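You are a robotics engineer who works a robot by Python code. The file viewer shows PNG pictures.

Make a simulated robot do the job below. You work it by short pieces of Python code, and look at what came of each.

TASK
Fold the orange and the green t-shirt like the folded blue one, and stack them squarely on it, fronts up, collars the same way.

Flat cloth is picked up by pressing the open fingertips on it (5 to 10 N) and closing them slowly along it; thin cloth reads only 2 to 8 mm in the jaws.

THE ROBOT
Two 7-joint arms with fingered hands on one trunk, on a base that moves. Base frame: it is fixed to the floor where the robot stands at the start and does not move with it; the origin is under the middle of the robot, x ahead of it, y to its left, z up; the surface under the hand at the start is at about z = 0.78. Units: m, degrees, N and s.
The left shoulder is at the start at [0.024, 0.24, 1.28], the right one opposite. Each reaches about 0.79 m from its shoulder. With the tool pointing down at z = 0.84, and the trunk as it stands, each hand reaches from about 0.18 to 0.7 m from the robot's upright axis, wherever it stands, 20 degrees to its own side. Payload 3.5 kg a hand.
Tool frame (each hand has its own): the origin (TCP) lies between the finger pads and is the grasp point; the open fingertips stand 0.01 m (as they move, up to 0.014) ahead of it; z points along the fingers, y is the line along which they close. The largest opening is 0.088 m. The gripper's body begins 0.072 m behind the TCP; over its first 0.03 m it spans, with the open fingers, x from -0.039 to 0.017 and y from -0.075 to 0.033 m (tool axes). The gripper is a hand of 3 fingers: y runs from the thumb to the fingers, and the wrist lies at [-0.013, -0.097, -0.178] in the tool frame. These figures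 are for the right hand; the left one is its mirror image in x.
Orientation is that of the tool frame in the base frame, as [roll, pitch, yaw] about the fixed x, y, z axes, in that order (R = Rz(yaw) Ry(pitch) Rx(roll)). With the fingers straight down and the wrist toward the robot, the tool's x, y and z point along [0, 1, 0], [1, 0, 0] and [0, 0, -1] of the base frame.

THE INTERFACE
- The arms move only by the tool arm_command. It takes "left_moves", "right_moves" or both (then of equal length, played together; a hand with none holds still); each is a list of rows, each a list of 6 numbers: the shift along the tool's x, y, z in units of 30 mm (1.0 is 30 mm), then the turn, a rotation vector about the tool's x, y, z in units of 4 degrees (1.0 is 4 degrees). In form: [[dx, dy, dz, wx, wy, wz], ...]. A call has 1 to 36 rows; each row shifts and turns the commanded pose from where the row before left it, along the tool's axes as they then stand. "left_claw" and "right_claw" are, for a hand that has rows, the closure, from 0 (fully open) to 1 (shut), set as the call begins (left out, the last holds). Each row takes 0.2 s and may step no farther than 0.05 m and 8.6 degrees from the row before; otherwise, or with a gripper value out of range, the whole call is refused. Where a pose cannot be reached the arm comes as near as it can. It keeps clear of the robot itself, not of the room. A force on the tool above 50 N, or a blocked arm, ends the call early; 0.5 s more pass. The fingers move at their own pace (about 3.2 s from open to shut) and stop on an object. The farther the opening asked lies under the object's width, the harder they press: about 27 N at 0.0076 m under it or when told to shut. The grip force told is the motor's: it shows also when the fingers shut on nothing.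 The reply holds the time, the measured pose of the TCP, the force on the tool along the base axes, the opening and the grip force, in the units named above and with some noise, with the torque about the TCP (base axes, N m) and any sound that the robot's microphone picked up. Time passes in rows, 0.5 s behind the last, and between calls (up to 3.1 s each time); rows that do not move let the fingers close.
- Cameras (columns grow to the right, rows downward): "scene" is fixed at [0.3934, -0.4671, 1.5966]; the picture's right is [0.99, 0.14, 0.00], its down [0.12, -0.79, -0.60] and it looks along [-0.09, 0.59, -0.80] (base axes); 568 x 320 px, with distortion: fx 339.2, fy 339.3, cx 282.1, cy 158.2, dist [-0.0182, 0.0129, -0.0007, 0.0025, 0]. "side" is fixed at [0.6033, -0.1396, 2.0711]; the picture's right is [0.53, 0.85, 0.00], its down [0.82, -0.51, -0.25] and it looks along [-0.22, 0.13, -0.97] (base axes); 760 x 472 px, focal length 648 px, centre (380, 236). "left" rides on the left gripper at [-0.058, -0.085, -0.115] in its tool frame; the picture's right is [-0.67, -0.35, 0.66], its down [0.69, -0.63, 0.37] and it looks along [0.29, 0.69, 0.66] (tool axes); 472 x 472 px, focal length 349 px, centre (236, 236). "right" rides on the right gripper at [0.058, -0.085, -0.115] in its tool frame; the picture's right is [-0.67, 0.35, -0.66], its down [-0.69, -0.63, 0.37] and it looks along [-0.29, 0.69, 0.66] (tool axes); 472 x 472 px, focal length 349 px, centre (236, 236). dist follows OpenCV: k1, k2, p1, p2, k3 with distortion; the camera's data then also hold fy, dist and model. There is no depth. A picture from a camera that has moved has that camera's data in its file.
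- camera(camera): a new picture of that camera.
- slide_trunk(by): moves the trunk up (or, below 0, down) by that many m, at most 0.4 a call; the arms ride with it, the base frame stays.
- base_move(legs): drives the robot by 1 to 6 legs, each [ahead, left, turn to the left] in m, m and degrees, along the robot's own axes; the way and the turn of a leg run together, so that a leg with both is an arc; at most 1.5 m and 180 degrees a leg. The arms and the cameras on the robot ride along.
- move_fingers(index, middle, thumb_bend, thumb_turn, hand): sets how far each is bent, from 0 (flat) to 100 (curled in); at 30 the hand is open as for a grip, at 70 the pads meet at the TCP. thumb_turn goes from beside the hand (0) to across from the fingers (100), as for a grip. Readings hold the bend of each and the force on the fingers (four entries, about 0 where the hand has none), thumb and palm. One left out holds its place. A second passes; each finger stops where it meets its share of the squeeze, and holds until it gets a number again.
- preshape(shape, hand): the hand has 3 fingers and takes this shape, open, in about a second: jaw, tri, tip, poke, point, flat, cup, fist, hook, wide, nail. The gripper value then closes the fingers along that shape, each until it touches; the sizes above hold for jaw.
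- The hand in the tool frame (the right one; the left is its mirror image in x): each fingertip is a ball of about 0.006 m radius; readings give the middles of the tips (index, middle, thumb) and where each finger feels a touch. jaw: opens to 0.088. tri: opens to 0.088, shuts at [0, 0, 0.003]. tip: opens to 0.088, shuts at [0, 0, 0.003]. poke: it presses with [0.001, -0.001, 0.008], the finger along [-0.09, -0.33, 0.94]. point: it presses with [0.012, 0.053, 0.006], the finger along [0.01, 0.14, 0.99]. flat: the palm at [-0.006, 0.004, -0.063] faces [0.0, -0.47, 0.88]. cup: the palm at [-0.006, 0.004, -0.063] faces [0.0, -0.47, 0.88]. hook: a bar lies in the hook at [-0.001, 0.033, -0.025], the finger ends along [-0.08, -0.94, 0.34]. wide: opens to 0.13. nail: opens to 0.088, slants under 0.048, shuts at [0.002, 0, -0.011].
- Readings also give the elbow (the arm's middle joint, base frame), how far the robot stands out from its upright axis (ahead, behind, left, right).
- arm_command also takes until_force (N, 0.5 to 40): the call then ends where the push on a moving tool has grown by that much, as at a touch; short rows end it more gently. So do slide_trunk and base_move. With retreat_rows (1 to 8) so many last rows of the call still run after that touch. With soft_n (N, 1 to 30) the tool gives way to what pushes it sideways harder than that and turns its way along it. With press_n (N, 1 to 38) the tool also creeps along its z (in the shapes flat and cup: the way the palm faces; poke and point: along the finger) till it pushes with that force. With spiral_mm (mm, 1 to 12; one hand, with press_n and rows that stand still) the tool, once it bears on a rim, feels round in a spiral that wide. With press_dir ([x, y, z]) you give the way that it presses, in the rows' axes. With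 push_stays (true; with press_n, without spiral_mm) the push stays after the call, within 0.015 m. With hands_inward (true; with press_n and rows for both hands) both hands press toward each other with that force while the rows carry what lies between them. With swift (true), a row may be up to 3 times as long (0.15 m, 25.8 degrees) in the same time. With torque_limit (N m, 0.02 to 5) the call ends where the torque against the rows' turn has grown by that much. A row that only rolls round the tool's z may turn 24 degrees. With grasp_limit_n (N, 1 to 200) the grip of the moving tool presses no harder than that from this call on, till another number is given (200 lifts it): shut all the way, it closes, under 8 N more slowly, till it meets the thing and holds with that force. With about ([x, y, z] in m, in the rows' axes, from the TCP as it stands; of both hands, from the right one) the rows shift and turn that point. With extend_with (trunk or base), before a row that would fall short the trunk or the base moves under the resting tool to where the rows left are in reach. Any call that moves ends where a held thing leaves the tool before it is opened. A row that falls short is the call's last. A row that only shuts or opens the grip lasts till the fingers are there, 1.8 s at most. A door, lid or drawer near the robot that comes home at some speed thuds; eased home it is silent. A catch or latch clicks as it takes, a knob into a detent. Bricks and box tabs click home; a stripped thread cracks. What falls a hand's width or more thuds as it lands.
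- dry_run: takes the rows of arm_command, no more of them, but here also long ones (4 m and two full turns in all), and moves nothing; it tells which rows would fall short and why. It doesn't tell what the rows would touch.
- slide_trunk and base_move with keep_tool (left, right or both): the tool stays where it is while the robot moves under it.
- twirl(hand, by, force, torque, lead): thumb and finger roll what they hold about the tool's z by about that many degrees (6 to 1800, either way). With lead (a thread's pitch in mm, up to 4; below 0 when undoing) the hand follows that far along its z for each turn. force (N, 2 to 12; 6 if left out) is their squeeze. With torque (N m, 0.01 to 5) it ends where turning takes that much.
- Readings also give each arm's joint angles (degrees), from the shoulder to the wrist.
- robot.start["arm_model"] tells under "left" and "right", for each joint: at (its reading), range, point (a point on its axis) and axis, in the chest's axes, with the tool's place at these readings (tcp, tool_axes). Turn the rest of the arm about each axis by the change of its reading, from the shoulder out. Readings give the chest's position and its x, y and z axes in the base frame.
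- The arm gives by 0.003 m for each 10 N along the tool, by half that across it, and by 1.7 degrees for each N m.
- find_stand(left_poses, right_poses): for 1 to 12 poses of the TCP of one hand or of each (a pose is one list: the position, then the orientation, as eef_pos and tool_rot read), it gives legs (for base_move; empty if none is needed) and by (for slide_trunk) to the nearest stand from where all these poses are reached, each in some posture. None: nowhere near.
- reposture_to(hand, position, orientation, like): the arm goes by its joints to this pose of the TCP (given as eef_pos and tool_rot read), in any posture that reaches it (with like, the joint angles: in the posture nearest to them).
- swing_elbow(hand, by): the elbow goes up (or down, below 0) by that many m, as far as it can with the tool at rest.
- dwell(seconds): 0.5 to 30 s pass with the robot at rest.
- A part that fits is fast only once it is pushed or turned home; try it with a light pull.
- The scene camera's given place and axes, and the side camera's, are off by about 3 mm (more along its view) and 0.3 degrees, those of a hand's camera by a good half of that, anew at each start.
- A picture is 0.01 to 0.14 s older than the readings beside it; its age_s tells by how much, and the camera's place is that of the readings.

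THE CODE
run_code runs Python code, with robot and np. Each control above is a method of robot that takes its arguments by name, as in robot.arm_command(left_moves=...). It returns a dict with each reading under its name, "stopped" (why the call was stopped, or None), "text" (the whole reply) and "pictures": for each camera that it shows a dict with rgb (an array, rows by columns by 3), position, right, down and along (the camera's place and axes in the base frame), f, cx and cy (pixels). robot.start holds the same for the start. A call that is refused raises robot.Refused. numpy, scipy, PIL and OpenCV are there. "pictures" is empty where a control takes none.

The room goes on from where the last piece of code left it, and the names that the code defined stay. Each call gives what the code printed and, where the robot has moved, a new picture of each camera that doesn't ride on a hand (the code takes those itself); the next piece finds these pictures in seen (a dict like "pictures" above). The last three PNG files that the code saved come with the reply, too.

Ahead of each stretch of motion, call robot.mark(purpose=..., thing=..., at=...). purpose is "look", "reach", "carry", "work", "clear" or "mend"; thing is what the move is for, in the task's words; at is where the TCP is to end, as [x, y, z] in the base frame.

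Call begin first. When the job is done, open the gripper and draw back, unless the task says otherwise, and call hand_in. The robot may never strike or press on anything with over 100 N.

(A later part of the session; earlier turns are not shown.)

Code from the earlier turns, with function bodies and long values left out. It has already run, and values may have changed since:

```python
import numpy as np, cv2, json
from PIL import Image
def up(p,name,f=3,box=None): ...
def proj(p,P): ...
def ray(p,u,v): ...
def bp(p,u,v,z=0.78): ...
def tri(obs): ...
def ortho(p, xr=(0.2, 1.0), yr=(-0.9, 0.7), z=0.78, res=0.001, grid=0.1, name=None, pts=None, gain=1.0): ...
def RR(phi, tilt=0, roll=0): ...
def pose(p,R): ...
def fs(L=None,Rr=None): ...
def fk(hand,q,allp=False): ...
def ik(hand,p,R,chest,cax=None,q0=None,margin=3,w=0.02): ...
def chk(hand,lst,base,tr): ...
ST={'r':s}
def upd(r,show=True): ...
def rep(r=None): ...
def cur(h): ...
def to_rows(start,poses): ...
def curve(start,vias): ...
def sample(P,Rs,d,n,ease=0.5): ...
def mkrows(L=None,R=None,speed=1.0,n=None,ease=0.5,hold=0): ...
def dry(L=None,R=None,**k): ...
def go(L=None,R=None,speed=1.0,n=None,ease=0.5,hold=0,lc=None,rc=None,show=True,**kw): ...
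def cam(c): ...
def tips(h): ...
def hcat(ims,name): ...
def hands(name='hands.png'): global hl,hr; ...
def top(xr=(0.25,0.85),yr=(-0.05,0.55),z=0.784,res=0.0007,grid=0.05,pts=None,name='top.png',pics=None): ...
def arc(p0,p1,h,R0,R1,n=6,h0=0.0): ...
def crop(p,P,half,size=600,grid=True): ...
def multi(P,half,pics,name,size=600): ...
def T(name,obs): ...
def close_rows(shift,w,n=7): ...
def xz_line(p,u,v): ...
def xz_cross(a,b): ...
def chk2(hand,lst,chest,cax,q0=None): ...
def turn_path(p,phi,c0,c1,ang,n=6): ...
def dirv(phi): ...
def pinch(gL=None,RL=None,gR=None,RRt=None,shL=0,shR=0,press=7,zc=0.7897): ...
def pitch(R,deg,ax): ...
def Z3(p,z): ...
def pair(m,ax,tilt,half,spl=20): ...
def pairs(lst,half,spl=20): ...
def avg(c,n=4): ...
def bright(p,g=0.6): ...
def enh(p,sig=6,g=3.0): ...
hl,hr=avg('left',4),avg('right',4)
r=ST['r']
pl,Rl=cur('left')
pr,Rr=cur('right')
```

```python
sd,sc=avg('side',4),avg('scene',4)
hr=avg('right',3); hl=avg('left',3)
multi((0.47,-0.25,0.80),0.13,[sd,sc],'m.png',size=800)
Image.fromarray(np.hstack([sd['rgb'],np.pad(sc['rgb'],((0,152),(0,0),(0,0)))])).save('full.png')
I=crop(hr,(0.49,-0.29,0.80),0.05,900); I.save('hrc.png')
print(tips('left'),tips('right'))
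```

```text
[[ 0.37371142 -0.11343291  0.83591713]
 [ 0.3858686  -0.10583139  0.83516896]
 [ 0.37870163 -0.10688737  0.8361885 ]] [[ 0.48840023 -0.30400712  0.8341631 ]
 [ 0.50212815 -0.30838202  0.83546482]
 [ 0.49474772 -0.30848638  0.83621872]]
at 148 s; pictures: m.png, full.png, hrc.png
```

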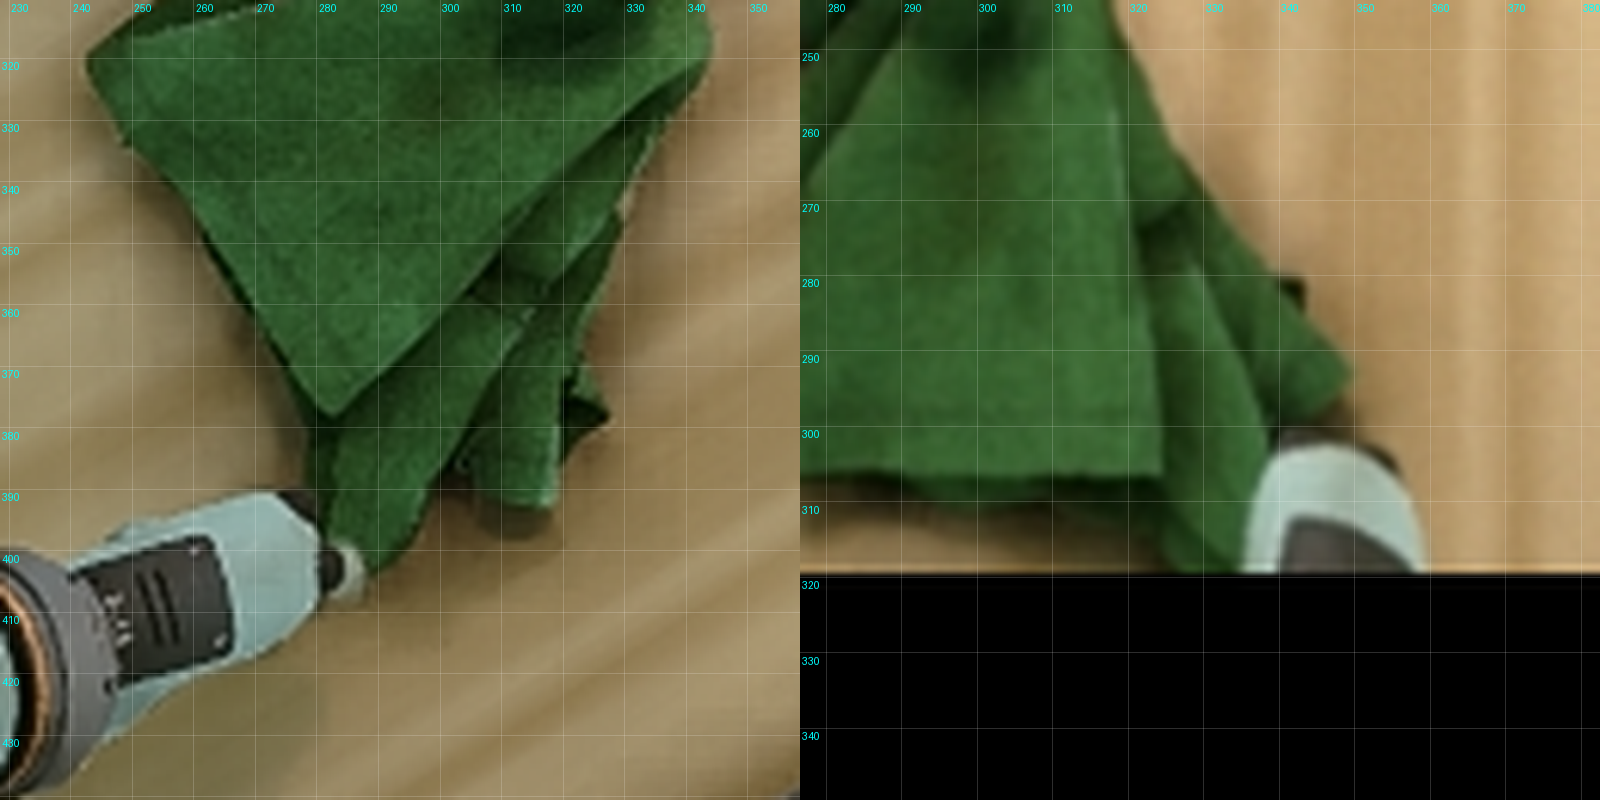

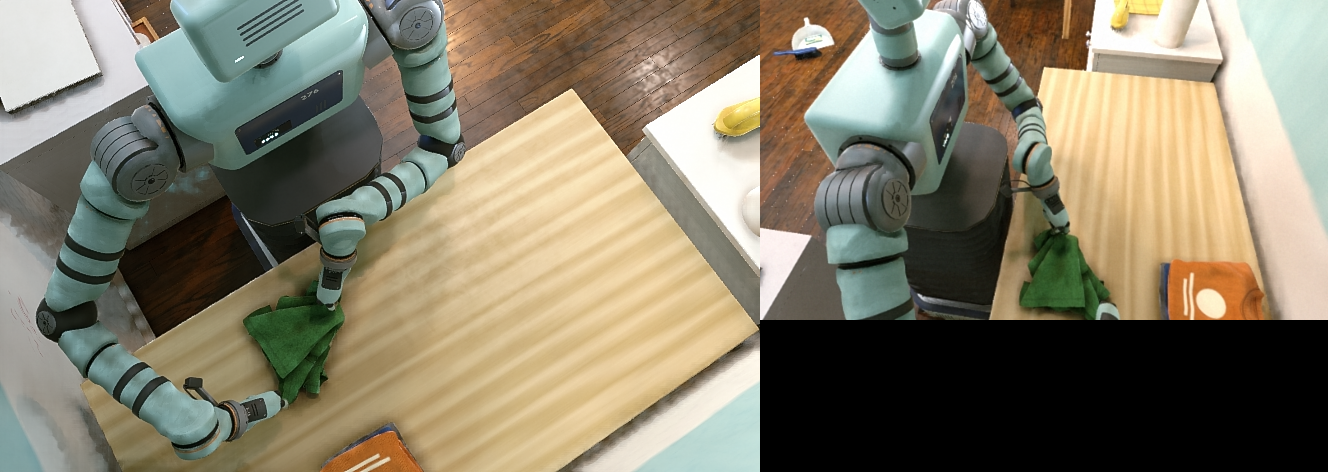

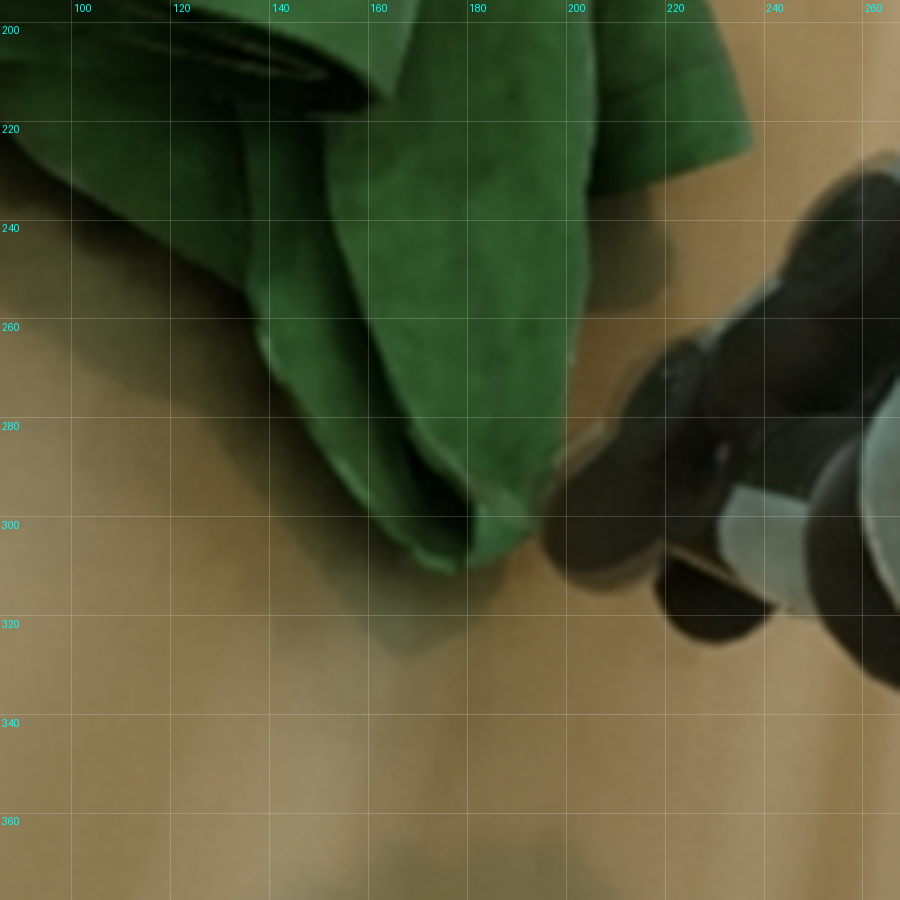

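```python
T('tip',[(hr,180,310),(sd,287,404)])
T('hemcorner',[(hr,164,216),(sd,282.5,378),(sc,324.5,306)])
T('collar?',[(hr,237,225),(sd,318,392),(sc,349.5,293)])
for z in (0.785,0.795,0.805): print(z,bp(hr,180,310,z).round(4),bp(hr,135,255,z).round(4),bp(hr,203,250,z).round(4))
hcat([ortho(p,(0.40,0.58),(-0.36,-0.18),0.797,0.00025,0.02,gain=1.3) for p in (hr,sd)],'top.png')
```

```text
tip [ 0.5051 -0.2901  0.7792] [[-0.7, -1.5], [-0.2, 0.5]]
hemcorner [ 0.4603 -0.2703  0.8179] [[-4.2, 1.3], [-1.3, -0.1], [1.4, -1.4]]
collar? [ 0.5165 -0.2287  0.7991] [[-3.6, 0.9], [-1.7, 0.0], [1.5, -1.6]]
0.785 [ 0.5028 -0.2936  0.785 ] [ 0.4664 -0.2764  0.785 ] [ 0.5068 -0.2488  0.785 ]
0.795 [ 0.4975 -0.2983  0.795 ] [ 0.4632 -0.2822  0.795 ] [ 0.5013 -0.2562  0.795 ]
0.805 [ 0.4922 -0.3031  0.805 ] [ 0.4601 -0.288   0.805 ] [ 0.4957 -0.2637  0.805 ]
at 148 s; pictures: top.png
```

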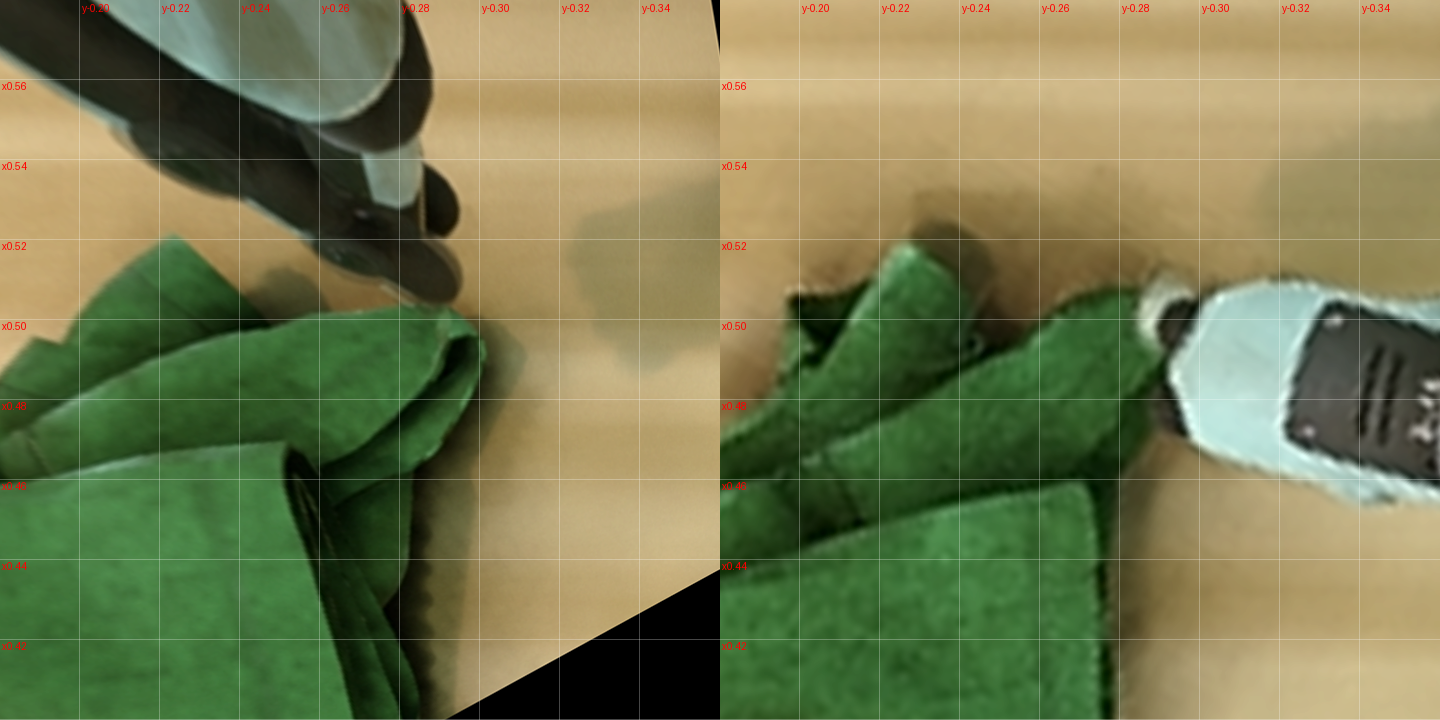

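```python
for ph in (95,102,110):
    g=np.array([0.498,-0.2865,0])+0.018*dirv(ph)
    print(ph,g); dry(None,[(Z3(g,0.822),RR(ph)),(Z3(g,0.79),RR(ph))])
```

```text
95 [ 0.4964312 -0.2685685  0.       ]
DRY every row is in reach
right fingertips at the last pose, as now bent (base frame): [[0.493, -0.272, 0.79], [0.505, -0.265, 0.787], [0.497, -0.261, 0.791]]
102 [ 0.49425759 -0.26889334  0.        ]
DRY every row is in reach
right fingertips at the last pose, as now bent (base frame): [[0.491, -0.273, 0.79], [0.503, -0.264, 0.787], [0.494, -0.261, 0.791]]
110 [ 0.49184364 -0.26958553  0.        ]
DRY every row is in reach
right fingertips at the last pose, as now bent (base frame): [[0.49, -0.274, 0.79], [0.5, -0.264, 0.787], [0.491, -0.262, 0.791]]
at 148 s; pictures: scene, side
```

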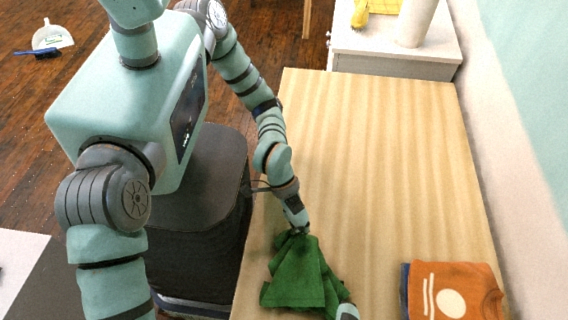

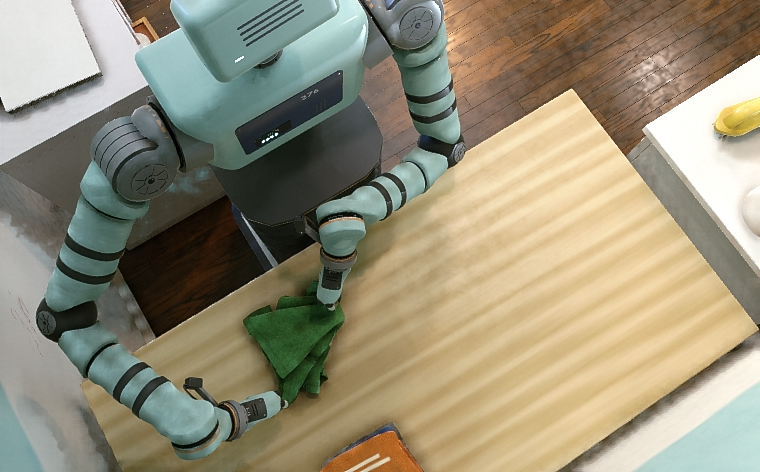

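```python
ph=104; gR=np.array([0.498,-0.2865,0])+0.018*dirv(ph)
robot.mark(purpose='mend',thing='green t-shirt (second cuff)',at=[float(gR[0]),float(gR[1]),0.79])
go(None,[(np.array([0.493,-0.285,0.834]),RR(90)),(Z3(gR,0.815),RR(ph))],rc=0.73)
print(tips('right'))
hr=avg('right',3); sd=avg('side',3)
tp=tips('right')
hcat([crop(hr,(0.495,-0.275,0.80),0.05,800),ortho(hr,(0.41,0.57),(-0.35,-0.19),0.79,0.0002,0.02,gain=1.3,pts=tp)],'top.png')
```

```text
t 149.3 stopped None base [0.054, -0.0181, 0.2] chest [0.0592, -0.0186, 1.1677]
  left [0.378, -0.1106, 0.8391] [-180.0, 0.1, 47.8] F [-0.1, 0.6, 0.8] w 0.0 gf 27.1 elb [0.253, 0.221, 0.902] q [34, 8, -58, 116, 43, -107, 67]
  right [0.4938, -0.2684, 0.8144] [179.6, -0.3, -166.2] F [-2.9, 3.8, 2.4] w 0.0234 gf 0.0 elb [0.259, -0.46, 1.001] q [35, 50, -28, 87, 125, -102, -48]
[[ 0.48465379 -0.25219192  0.81135126]
 [ 0.49910234 -0.24854292  0.81167393]
 [ 0.49779145 -0.28511604  0.81228052]]
at 149 s; pictures: scene, side, top.png
```

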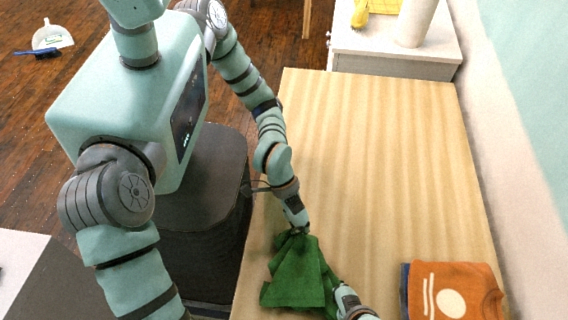

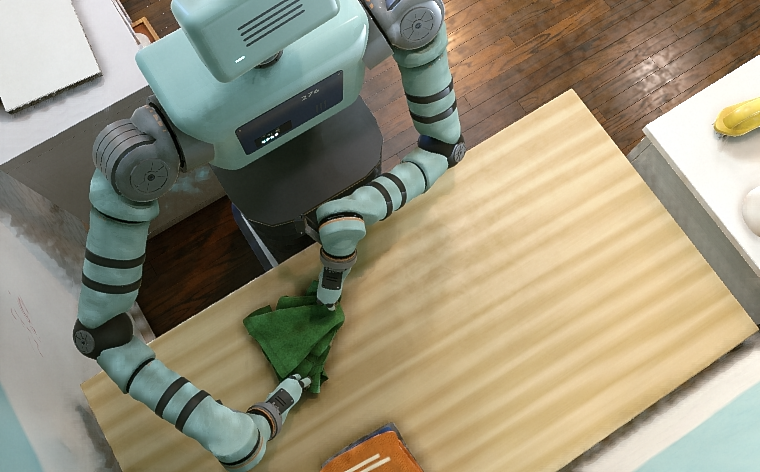

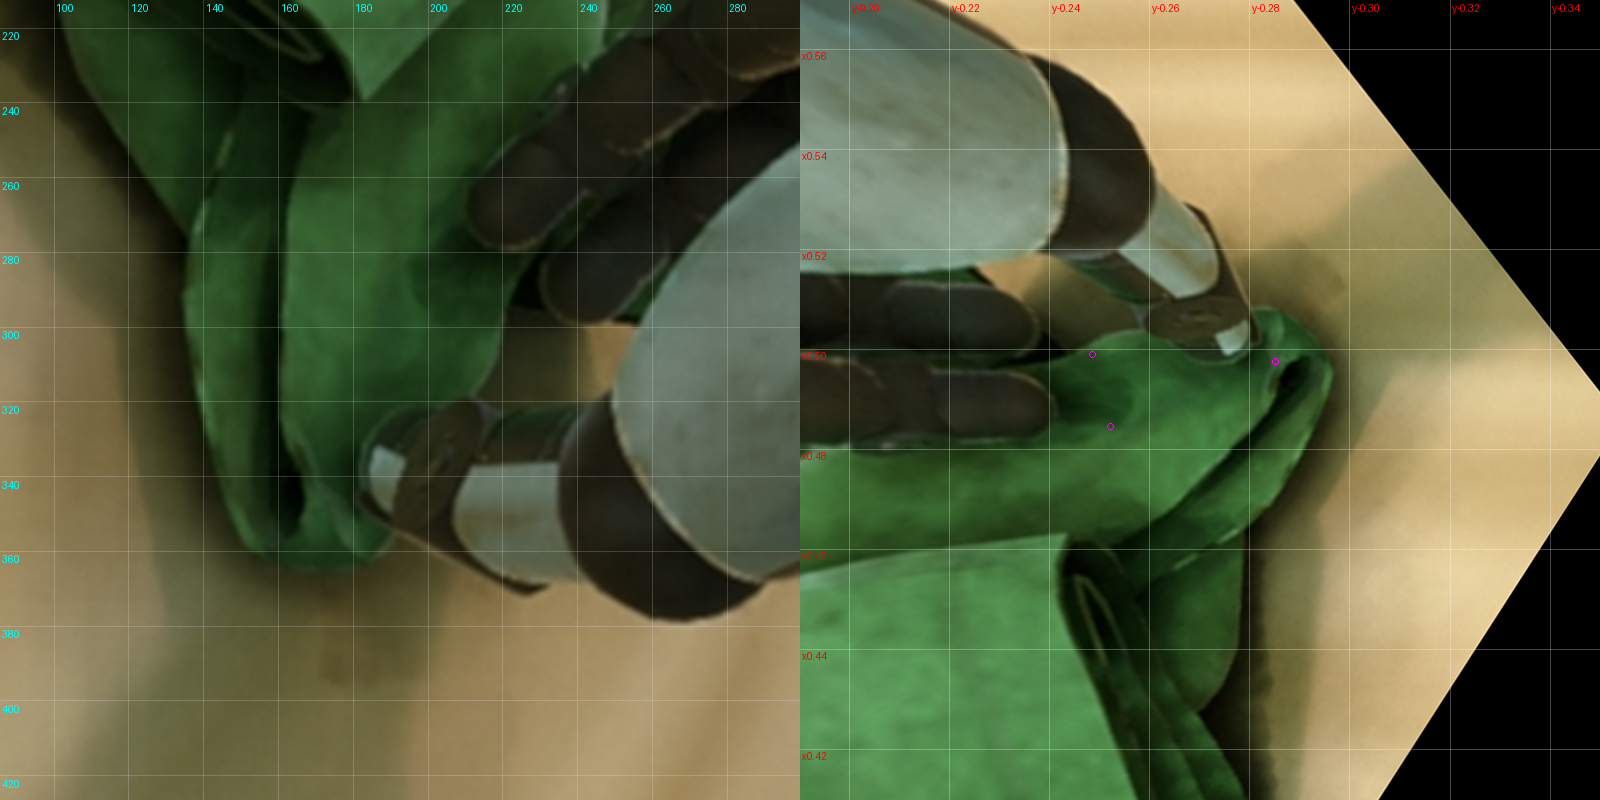

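```python
gR=np.array([0.4932,-0.2678,0])
pinch(gR=gR,RRt=RR(104),shR=0.003,press=7,zc=0.7912)
r=ST['r']; print({k:v for k,v in r.items() if 'right' in k and ('tip' in k or 'touch' in k)})
p,R=cur('right'); print(R.inv().apply(tips('right')-p))
robot.mark(purpose='work',thing='green t-shirt',at=[0.497,-0.275,0.85])
go(None,[(np.array([0.497,-0.275,0.85]),RR(95))],speed=0.8)
p,R=cur('right'); print(R.inv().apply(tips('right')-p))
hands()
```

```text
t 150.5 stopped None base [0.054, -0.0181, 0.2] chest [0.0581, -0.0184, 1.1678]
  left [0.3775, -0.1105, 0.8392] [-180.0, 0.1, 47.8] F [0.1, 1.0, 0.9] w 0.0 gf 26.9 elb [0.253, 0.221, 0.902] q [34, 8, -58, 116, 43, -107, 67]
  right [0.4933, -0.2676, 0.793] [179.9, 0.1, -166.2] F [-3.9, 3.8, 5.7] w 0.0237 gf 0.0 elb [0.256, -0.454, 0.991] q [33, 48, -28, 85, 122, -100, -51]
t 152.3 stopped None base [0.054, -0.0181, 0.2] chest [0.0583, -0.0187, 1.1677]
  left [0.3777, -0.1108, 0.8392] [-180.0, 0.1, 47.8] F [0.2, 0.1, 1.0] w 0.0 gf 26.7 elb [0.253, 0.221, 0.902] q [34, 8, -58, 116, 43, -107, 67]
  right [0.4925, -0.2648, 0.7933] [-179.9, 0.1, -166.2] F [-4.6, 2.8, 6.0] w 0.0 gf 27.2 elb [0.256, -0.453, 0.991] q [33, 48, -28, 86, 121, -100, -50]
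{'right_fingertips': [[0.0064, 0.0013, 0.0039], [-0.0095, 0.0011, 0.0045], [-0.0008, -0.0052, 0.004]]}
[[ 0.0064  0.0013  0.0039]
 [-0.0095  0.0011  0.0045]
 [-0.0008 -0.0052  0.004 ]]
t 153.3 stopped None base [0.054, -0.0181, 0.2] chest [0.0586, -0.0188, 1.1677]
  left [0.3777, -0.1106, 0.8392] [-180.0, 0.2, 47.8] F [-0.1, 0.2, 0.9] w 0.0 gf 27.1 elb [0.253, 0.221, 0.902] q [34, 8, -58, 116, 43, -107, 67]
  right [0.4972, -0.2741, 0.8494] [-179.8, 0.1, -174.5] F [-2.7, 3.8, 1.2] w 0.0 gf 26.9 elb [0.252, -0.478, 1.018] q [34, 55, -26, 94, 124, -97, -39]
[[ 0.0058  0.0034  0.0047]
 [-0.009   0.0011  0.003 ]
 [-0.001  -0.0028  0.0034]]
at 153 s; pictures: scene, side, hands.png
```

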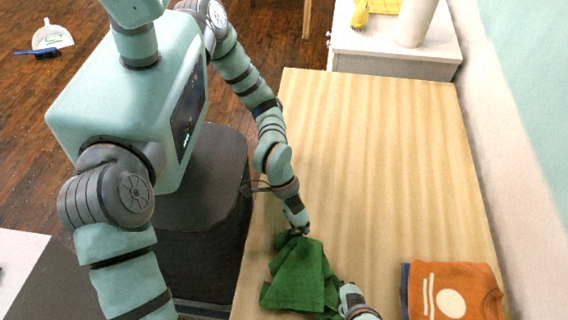

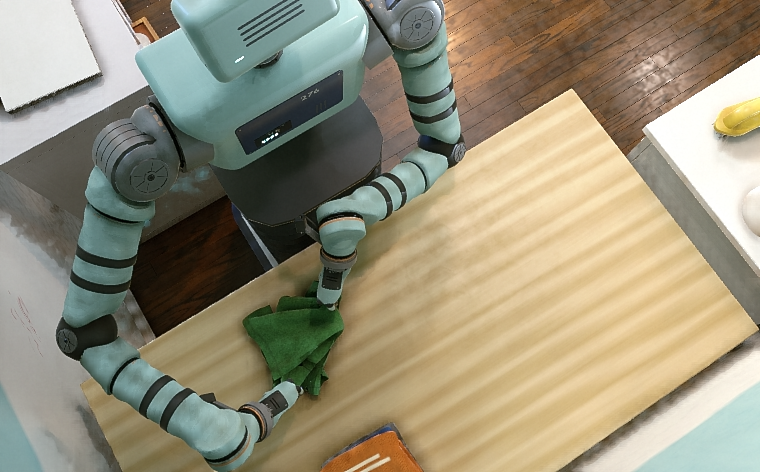

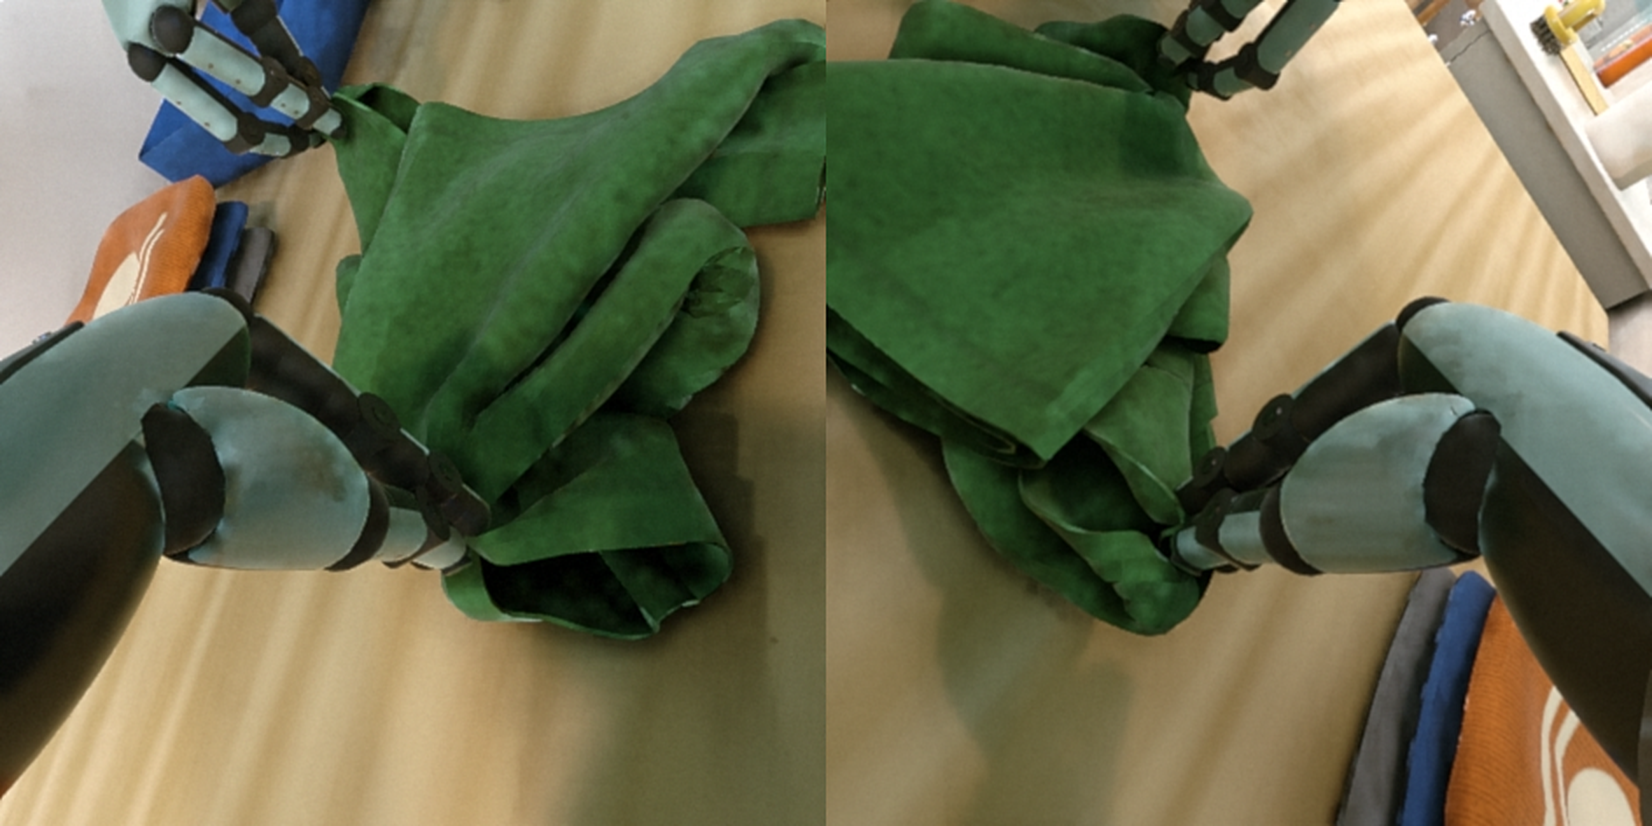

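```python
def lift_path(pt,ph,z=1.22,half=0.195,yc=-0.0,x=0.48):
    L=[(np.array([0.41,-0.06,0.93]),pitch(RR(-50),pt*0.15,0)),(np.array([0.455,0.06,1.07]),pitch(RR(-(50+ph)/2),pt*0.55,0)),(np.array([x,yc+half,z]),pitch(RR(-ph),pt,0))]
    R=[(np.array([0.50,-0.27,0.94]),pitch(RR(90),pt*0.15,0)),(np.array([0.49,-0.24,1.08]),pitch(RR((90+ph)/2),pt*0.55,0)),(np.array([x,yc-half,z]),pitch(RR(ph),pt,0))]
    return L,R
for pt,ph in ((0,75),(30,75),(45,80),(60,80)):
    print(pt,ph); r=dry(*lift_path(pt,ph))
```

```text
0 75
DRY every row is in reach
left fingertips at the last pose, as now bent (base frame): [[0.473, 0.194, 1.219], [0.487, 0.195, 1.217], [0.48, 0.197, 1.218]]
right fingertips at the last pose, as now bent (base frame): [[0.475, -0.191, 1.216], [0.489, -0.197, 1.216], [0.48, -0.199, 1.217]]
30 75
DRY every row is in reach
left fingertips at the last pose, as now bent (base frame): [[0.474, 0.194, 1.217], [0.488, 0.194, 1.222], [0.481, 0.197, 1.22]]
right fingertips at the last pose, as now bent (base frame): [[0.478, -0.191, 1.214], [0.49, -0.197, 1.221], [0.482, -0.199, 1.217]]
45 80
DRY every row is in reach
left fingertips at the last pose, as now bent (base frame): [[0.476, 0.194, 1.216], [0.487, 0.194, 1.225], [0.482, 0.197, 1.221]]
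right fingertips at the last pose, as now bent (base frame): [[0.479, -0.192, 1.213], [0.489, -0.197, 1.223], [0.482, -0.199, 1.218]]
60 80
DRY left hand would fall short: row 9, 10, 11 (row 9: joint 4, 6 at its end (1 is at the shoulder); short by 0.039 m and 6.0 degrees; another posture of the arm reaches the last pose; with extend_with the robot looks for a place from which the rows are in reach)
left fingertips at the last pose, as now bent (base frame): [[0.477, 0.194, 1.216], [0.486, 0.194, 1.227], [0.482, 0.197, 1.222]]
right fingertips at the last pose, as now bent (base frame): [[0.481, -0.192, 1.213], [0.488, -0.197, 1.226], [0.483, -0.199, 1.219]]
at 153 s; pictures: scene, side
```

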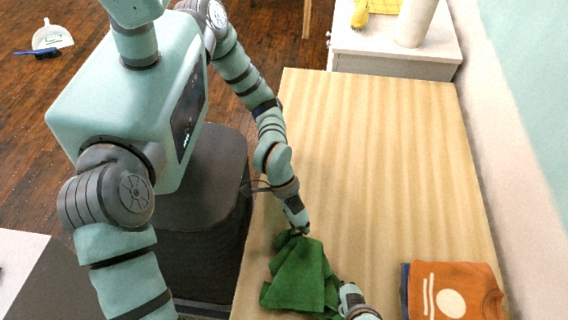

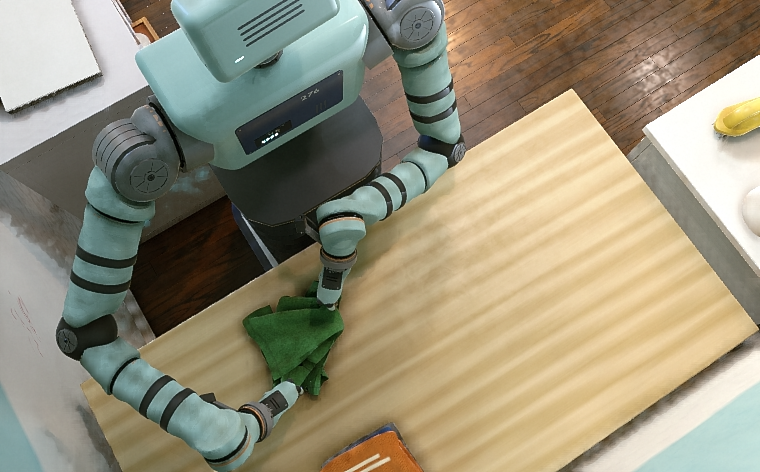

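```python
L,R=lift_path(30,75,z=1.22,half=0.185,yc=0.0)
robot.mark(purpose='work',thing='green t-shirt',at=[0.48,0.185,1.22])
go(L,R,speed=0.8)
hands()
```

```text
t 157.6 stopped None base [0.054, -0.0181, 0.2] chest [0.0594, -0.0176, 1.167]
  left [0.4781, 0.1844, 1.2219] [171.9, -29.0, 17.2] F [0.4, 0.9, -0.2] w 0.0 gf 27.3 elb [0.324, 0.435, 1.135] q [63, 59, 3, 122, 130, -118, 21]
  right [0.4802, -0.1853, 1.2198] [171.1, 28.8, 162.3] F [-3.7, 2.0, 0.4] w 0.0 gf 27.4 elb [0.289, -0.501, 1.2041] q [72, 75, -18, 124, 123, -89, 12]
at 158 s; pictures: scene, side, hands.png
```

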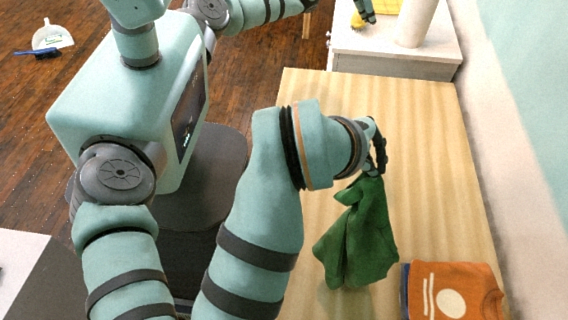

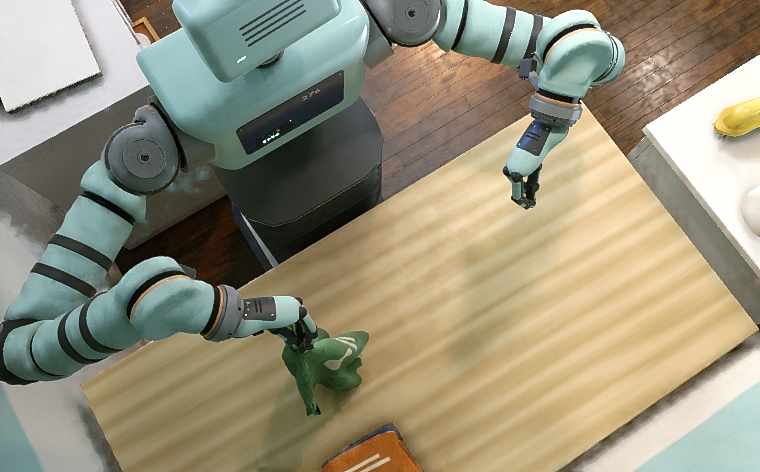

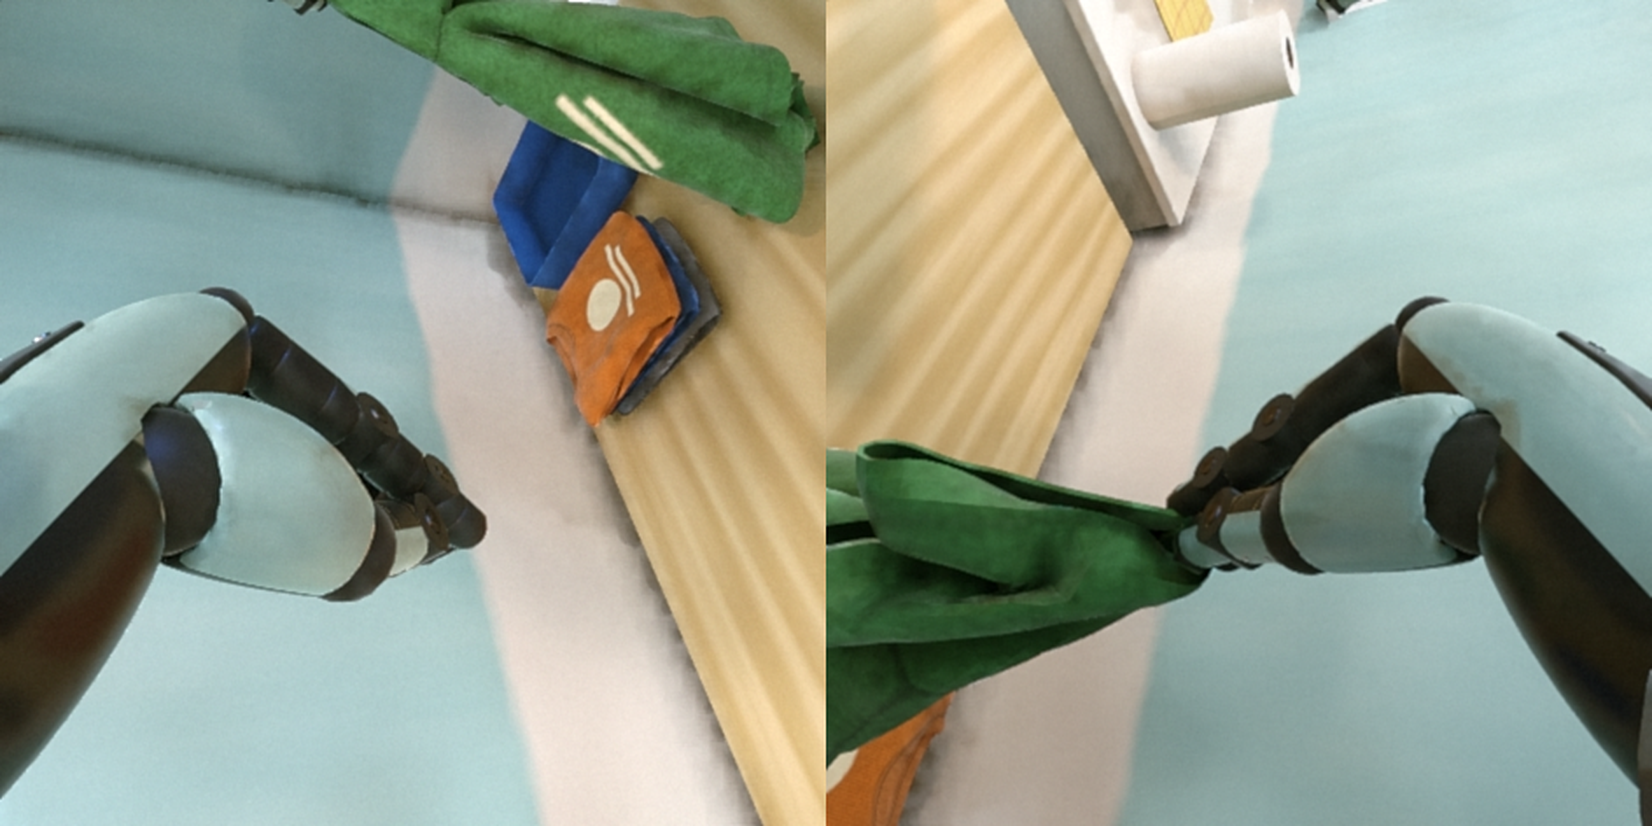

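```python
sd,sc=avg('side',6),avg('scene',6); hl=avg('left',4); hr=avg('right',4)
multi((0.48,-0.18,0.97),0.2,[sd,sc],'m.png',size=820)
hcat([Image.fromarray(hl['rgb'][0:160,150:472]).resize((1610,800),Image.LANCZOS)],'hl.png')
```

```text
at 163 s; pictures: m.png, hl.png
```

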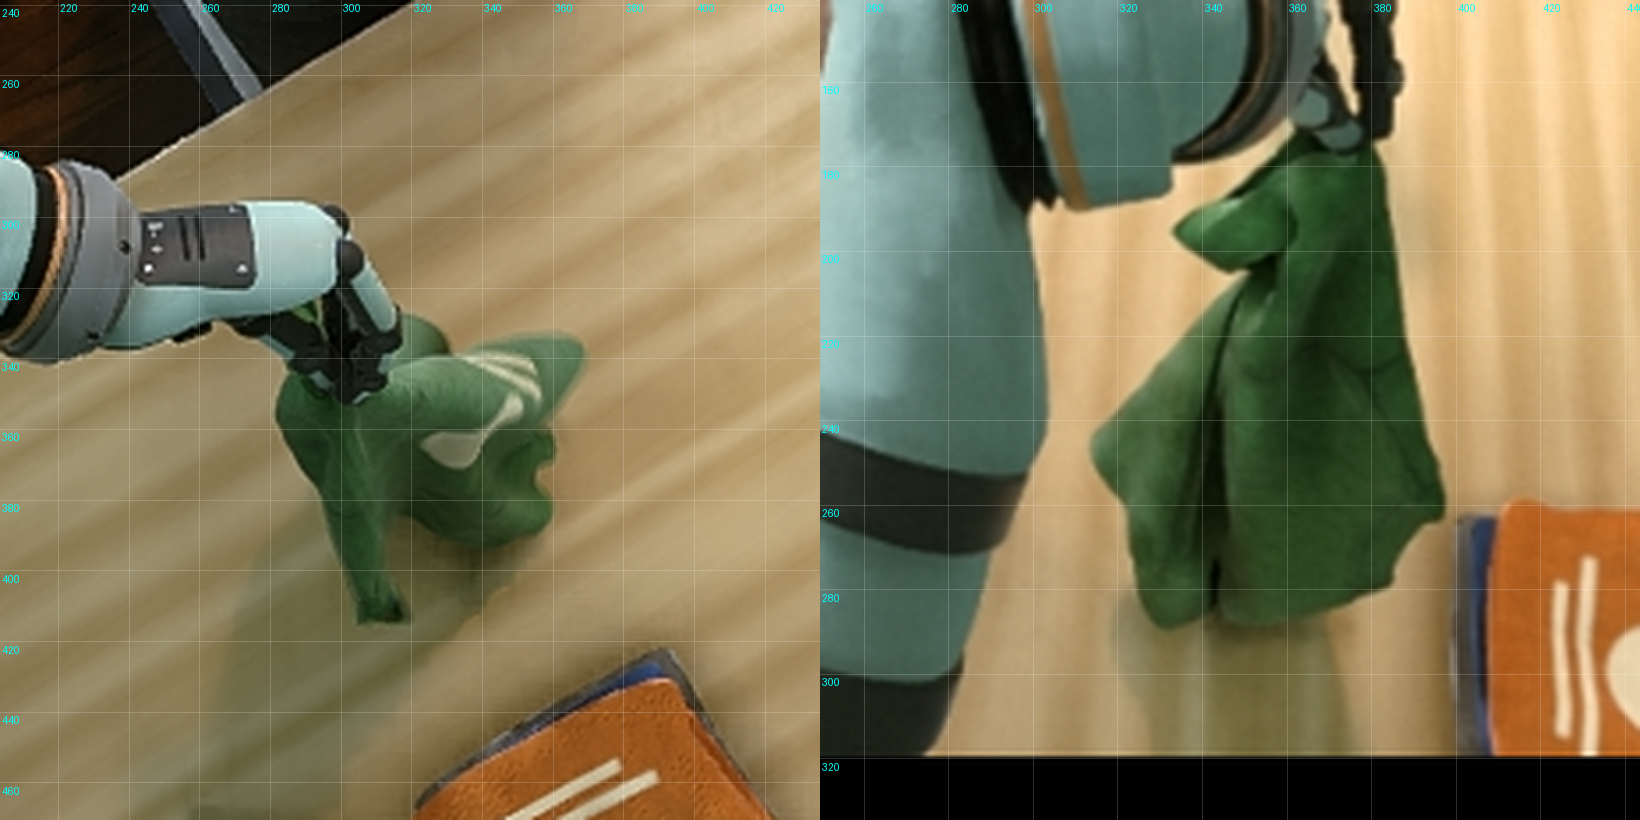

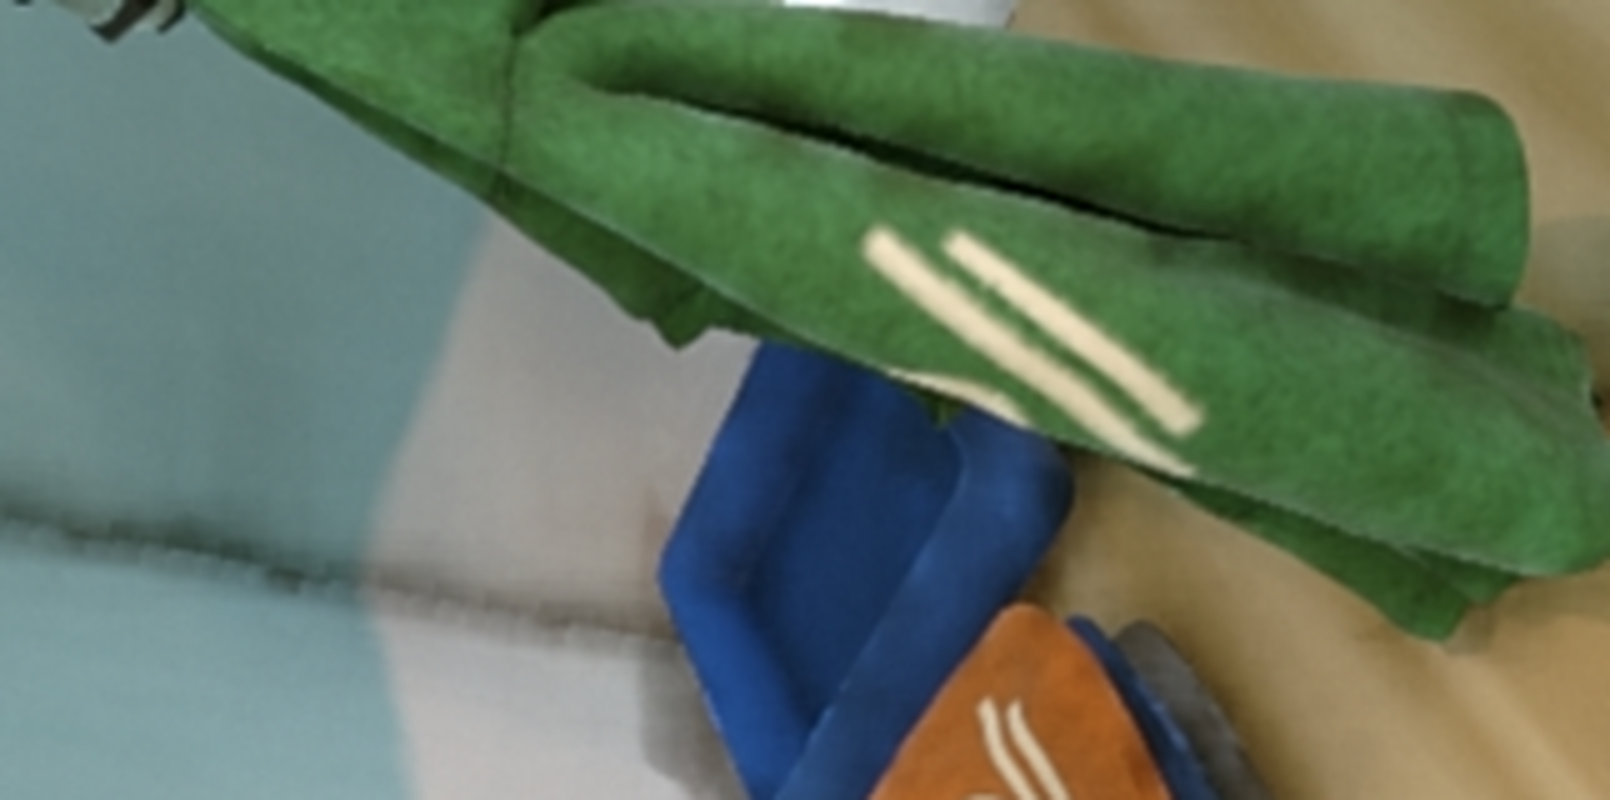

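```python
def en(I,g=0.6):
    a=np.asarray(I).astype(float)/255; a=a**g; m=a.mean((0,1)); return Image.fromarray(np.clip((a-0.15)*1.35*255,0,255).astype(np.uint8))
hcat([en(crop(sd,(0.5,-0.16,0.82),0.09,800)),en(crop(sc,(0.49,-0.17,0.85),0.12,800))],'m.png')
en(crop(hl,(0.5,-0.16,0.84),0.13,900)).save('hl.png')
T('collar tip',[(sd,312,414),(sc,397,261),(hl,338,84)])
T('sleeve tip?',[(sd,359,385),(sc,385,278),(hl,438,127)])
T('print bulge hem',[(sd,369,338),(hl,468,110)])
```

```text
collar tip [ 0.5588 -0.2268  0.9739] [[8.3, -2.3], [-7.5, 6.1], [-8.3, 2.7]]
sleeve tip? [ 0.5665 -0.1697  0.79  ] [[-2.5, 13.1], [-12.8, -7.7], [-5.4, 5.9]]
print bulge hem [ 0.4878 -0.0921  0.8578] [[-0.4, -0.2], [-0.2, 0.6]]
at 163 s; pictures: m.png, hl.png
```

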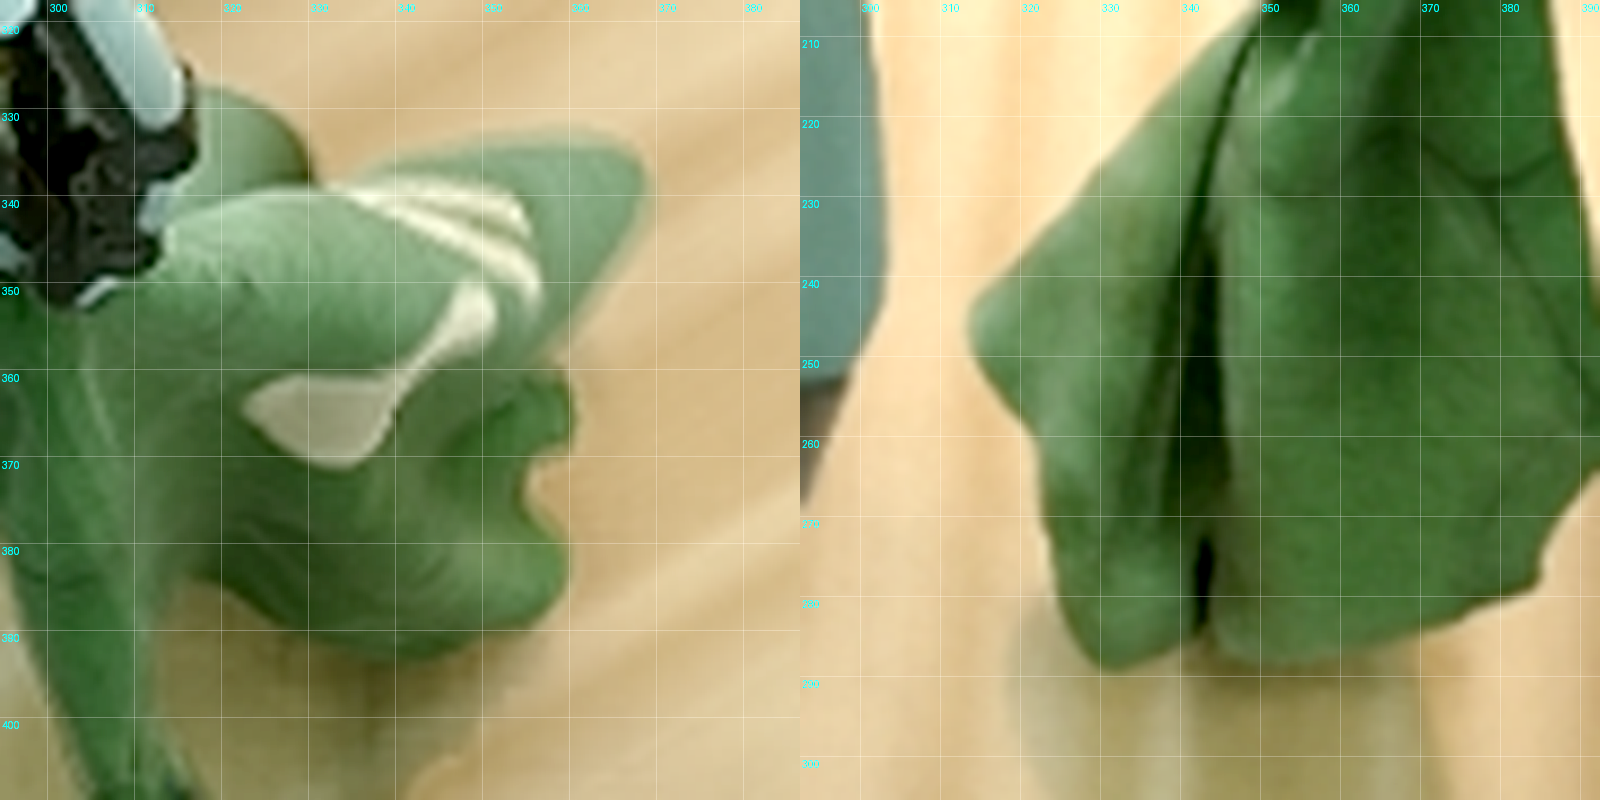

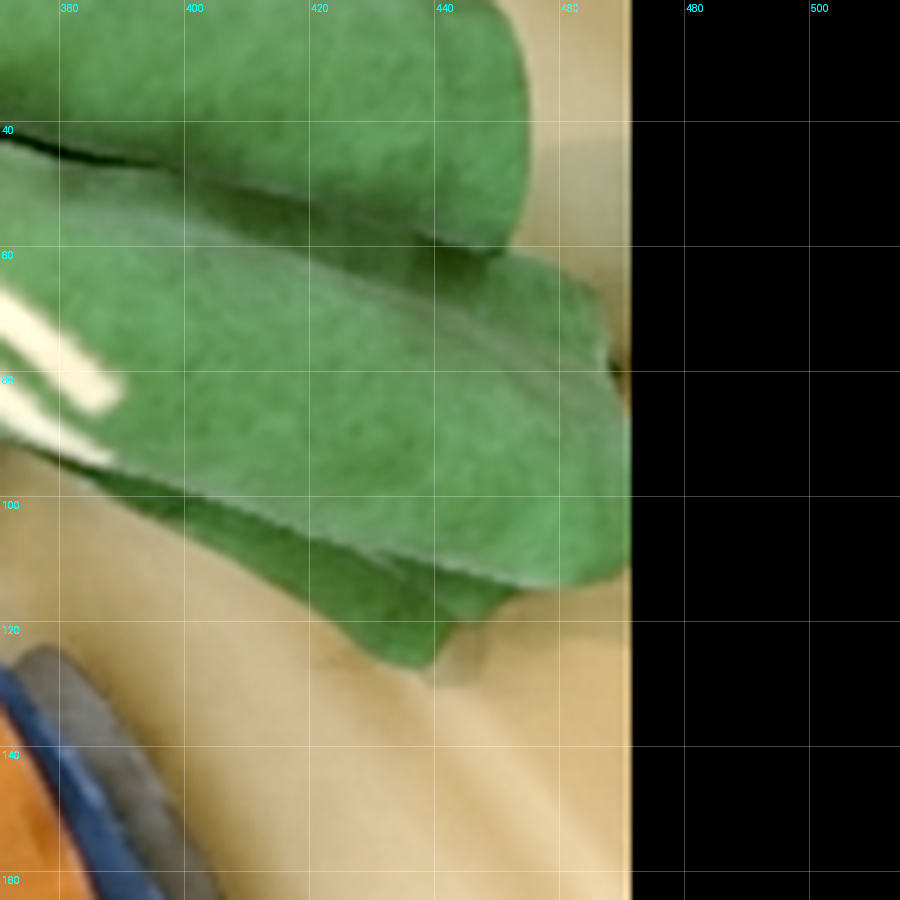

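```python
T('cufftop',[(sd,359,385),(hl,438,127)]); print(bp(sd,359,385,0.786),bp(hl,438,127,0.786),bp(sd,360,364,0.786))
L=[(np.array([0.50,0.12,1.08]),pitch(RR(-85),15,0)),(np.array([0.525,0.0,0.93]),RR(-92)),(np.array([0.535,-0.06,0.875]),RR(-95))]
R=[(np.array([0.475,-0.205,1.195]),pitch(RR(75),30,0)),(np.array([0.465,-0.24,1.16]),pitch(RR(75),30,0)),(np.array([0.46,-0.265,1.14]),pitch(RR(75),30,0))]
r=dry(L,R)
ch=ST['r']['chest position']; 
chk2('right',R[-1:],ch,np.array(ST['r']['chest axes']).T,ST['r']['right_joint angles'])
```

```text
cufftop [ 0.548  -0.1532  0.8083] [[-0.5, -0.3], [-0.3, 0.7]]
[ 0.54800602 -0.1529148   0.786     ] [ 0.55623788 -0.17275372  0.786     ] [ 0.51505777 -0.13036739  0.786     ]
DRY every row is in reach
left fingertips at the last pose, as now bent (base frame): [[0.532, -0.058, 0.874], [0.546, -0.064, 0.873], [0.537, -0.069, 0.878]]
right fingertips at the last pose, as now bent (base frame): [[0.458, -0.262, 1.135], [0.47, -0.267, 1.142], [0.462, -0.269, 1.138]]
right [ 0.46  -0.265  1.14 ] err 0.0 mm 0.0 deg [ 34.  70.  13. 131. 123. -94.  -1.] [ 0.23 -0.53  1.1 ]
at 163 s; pictures: scene, side
```

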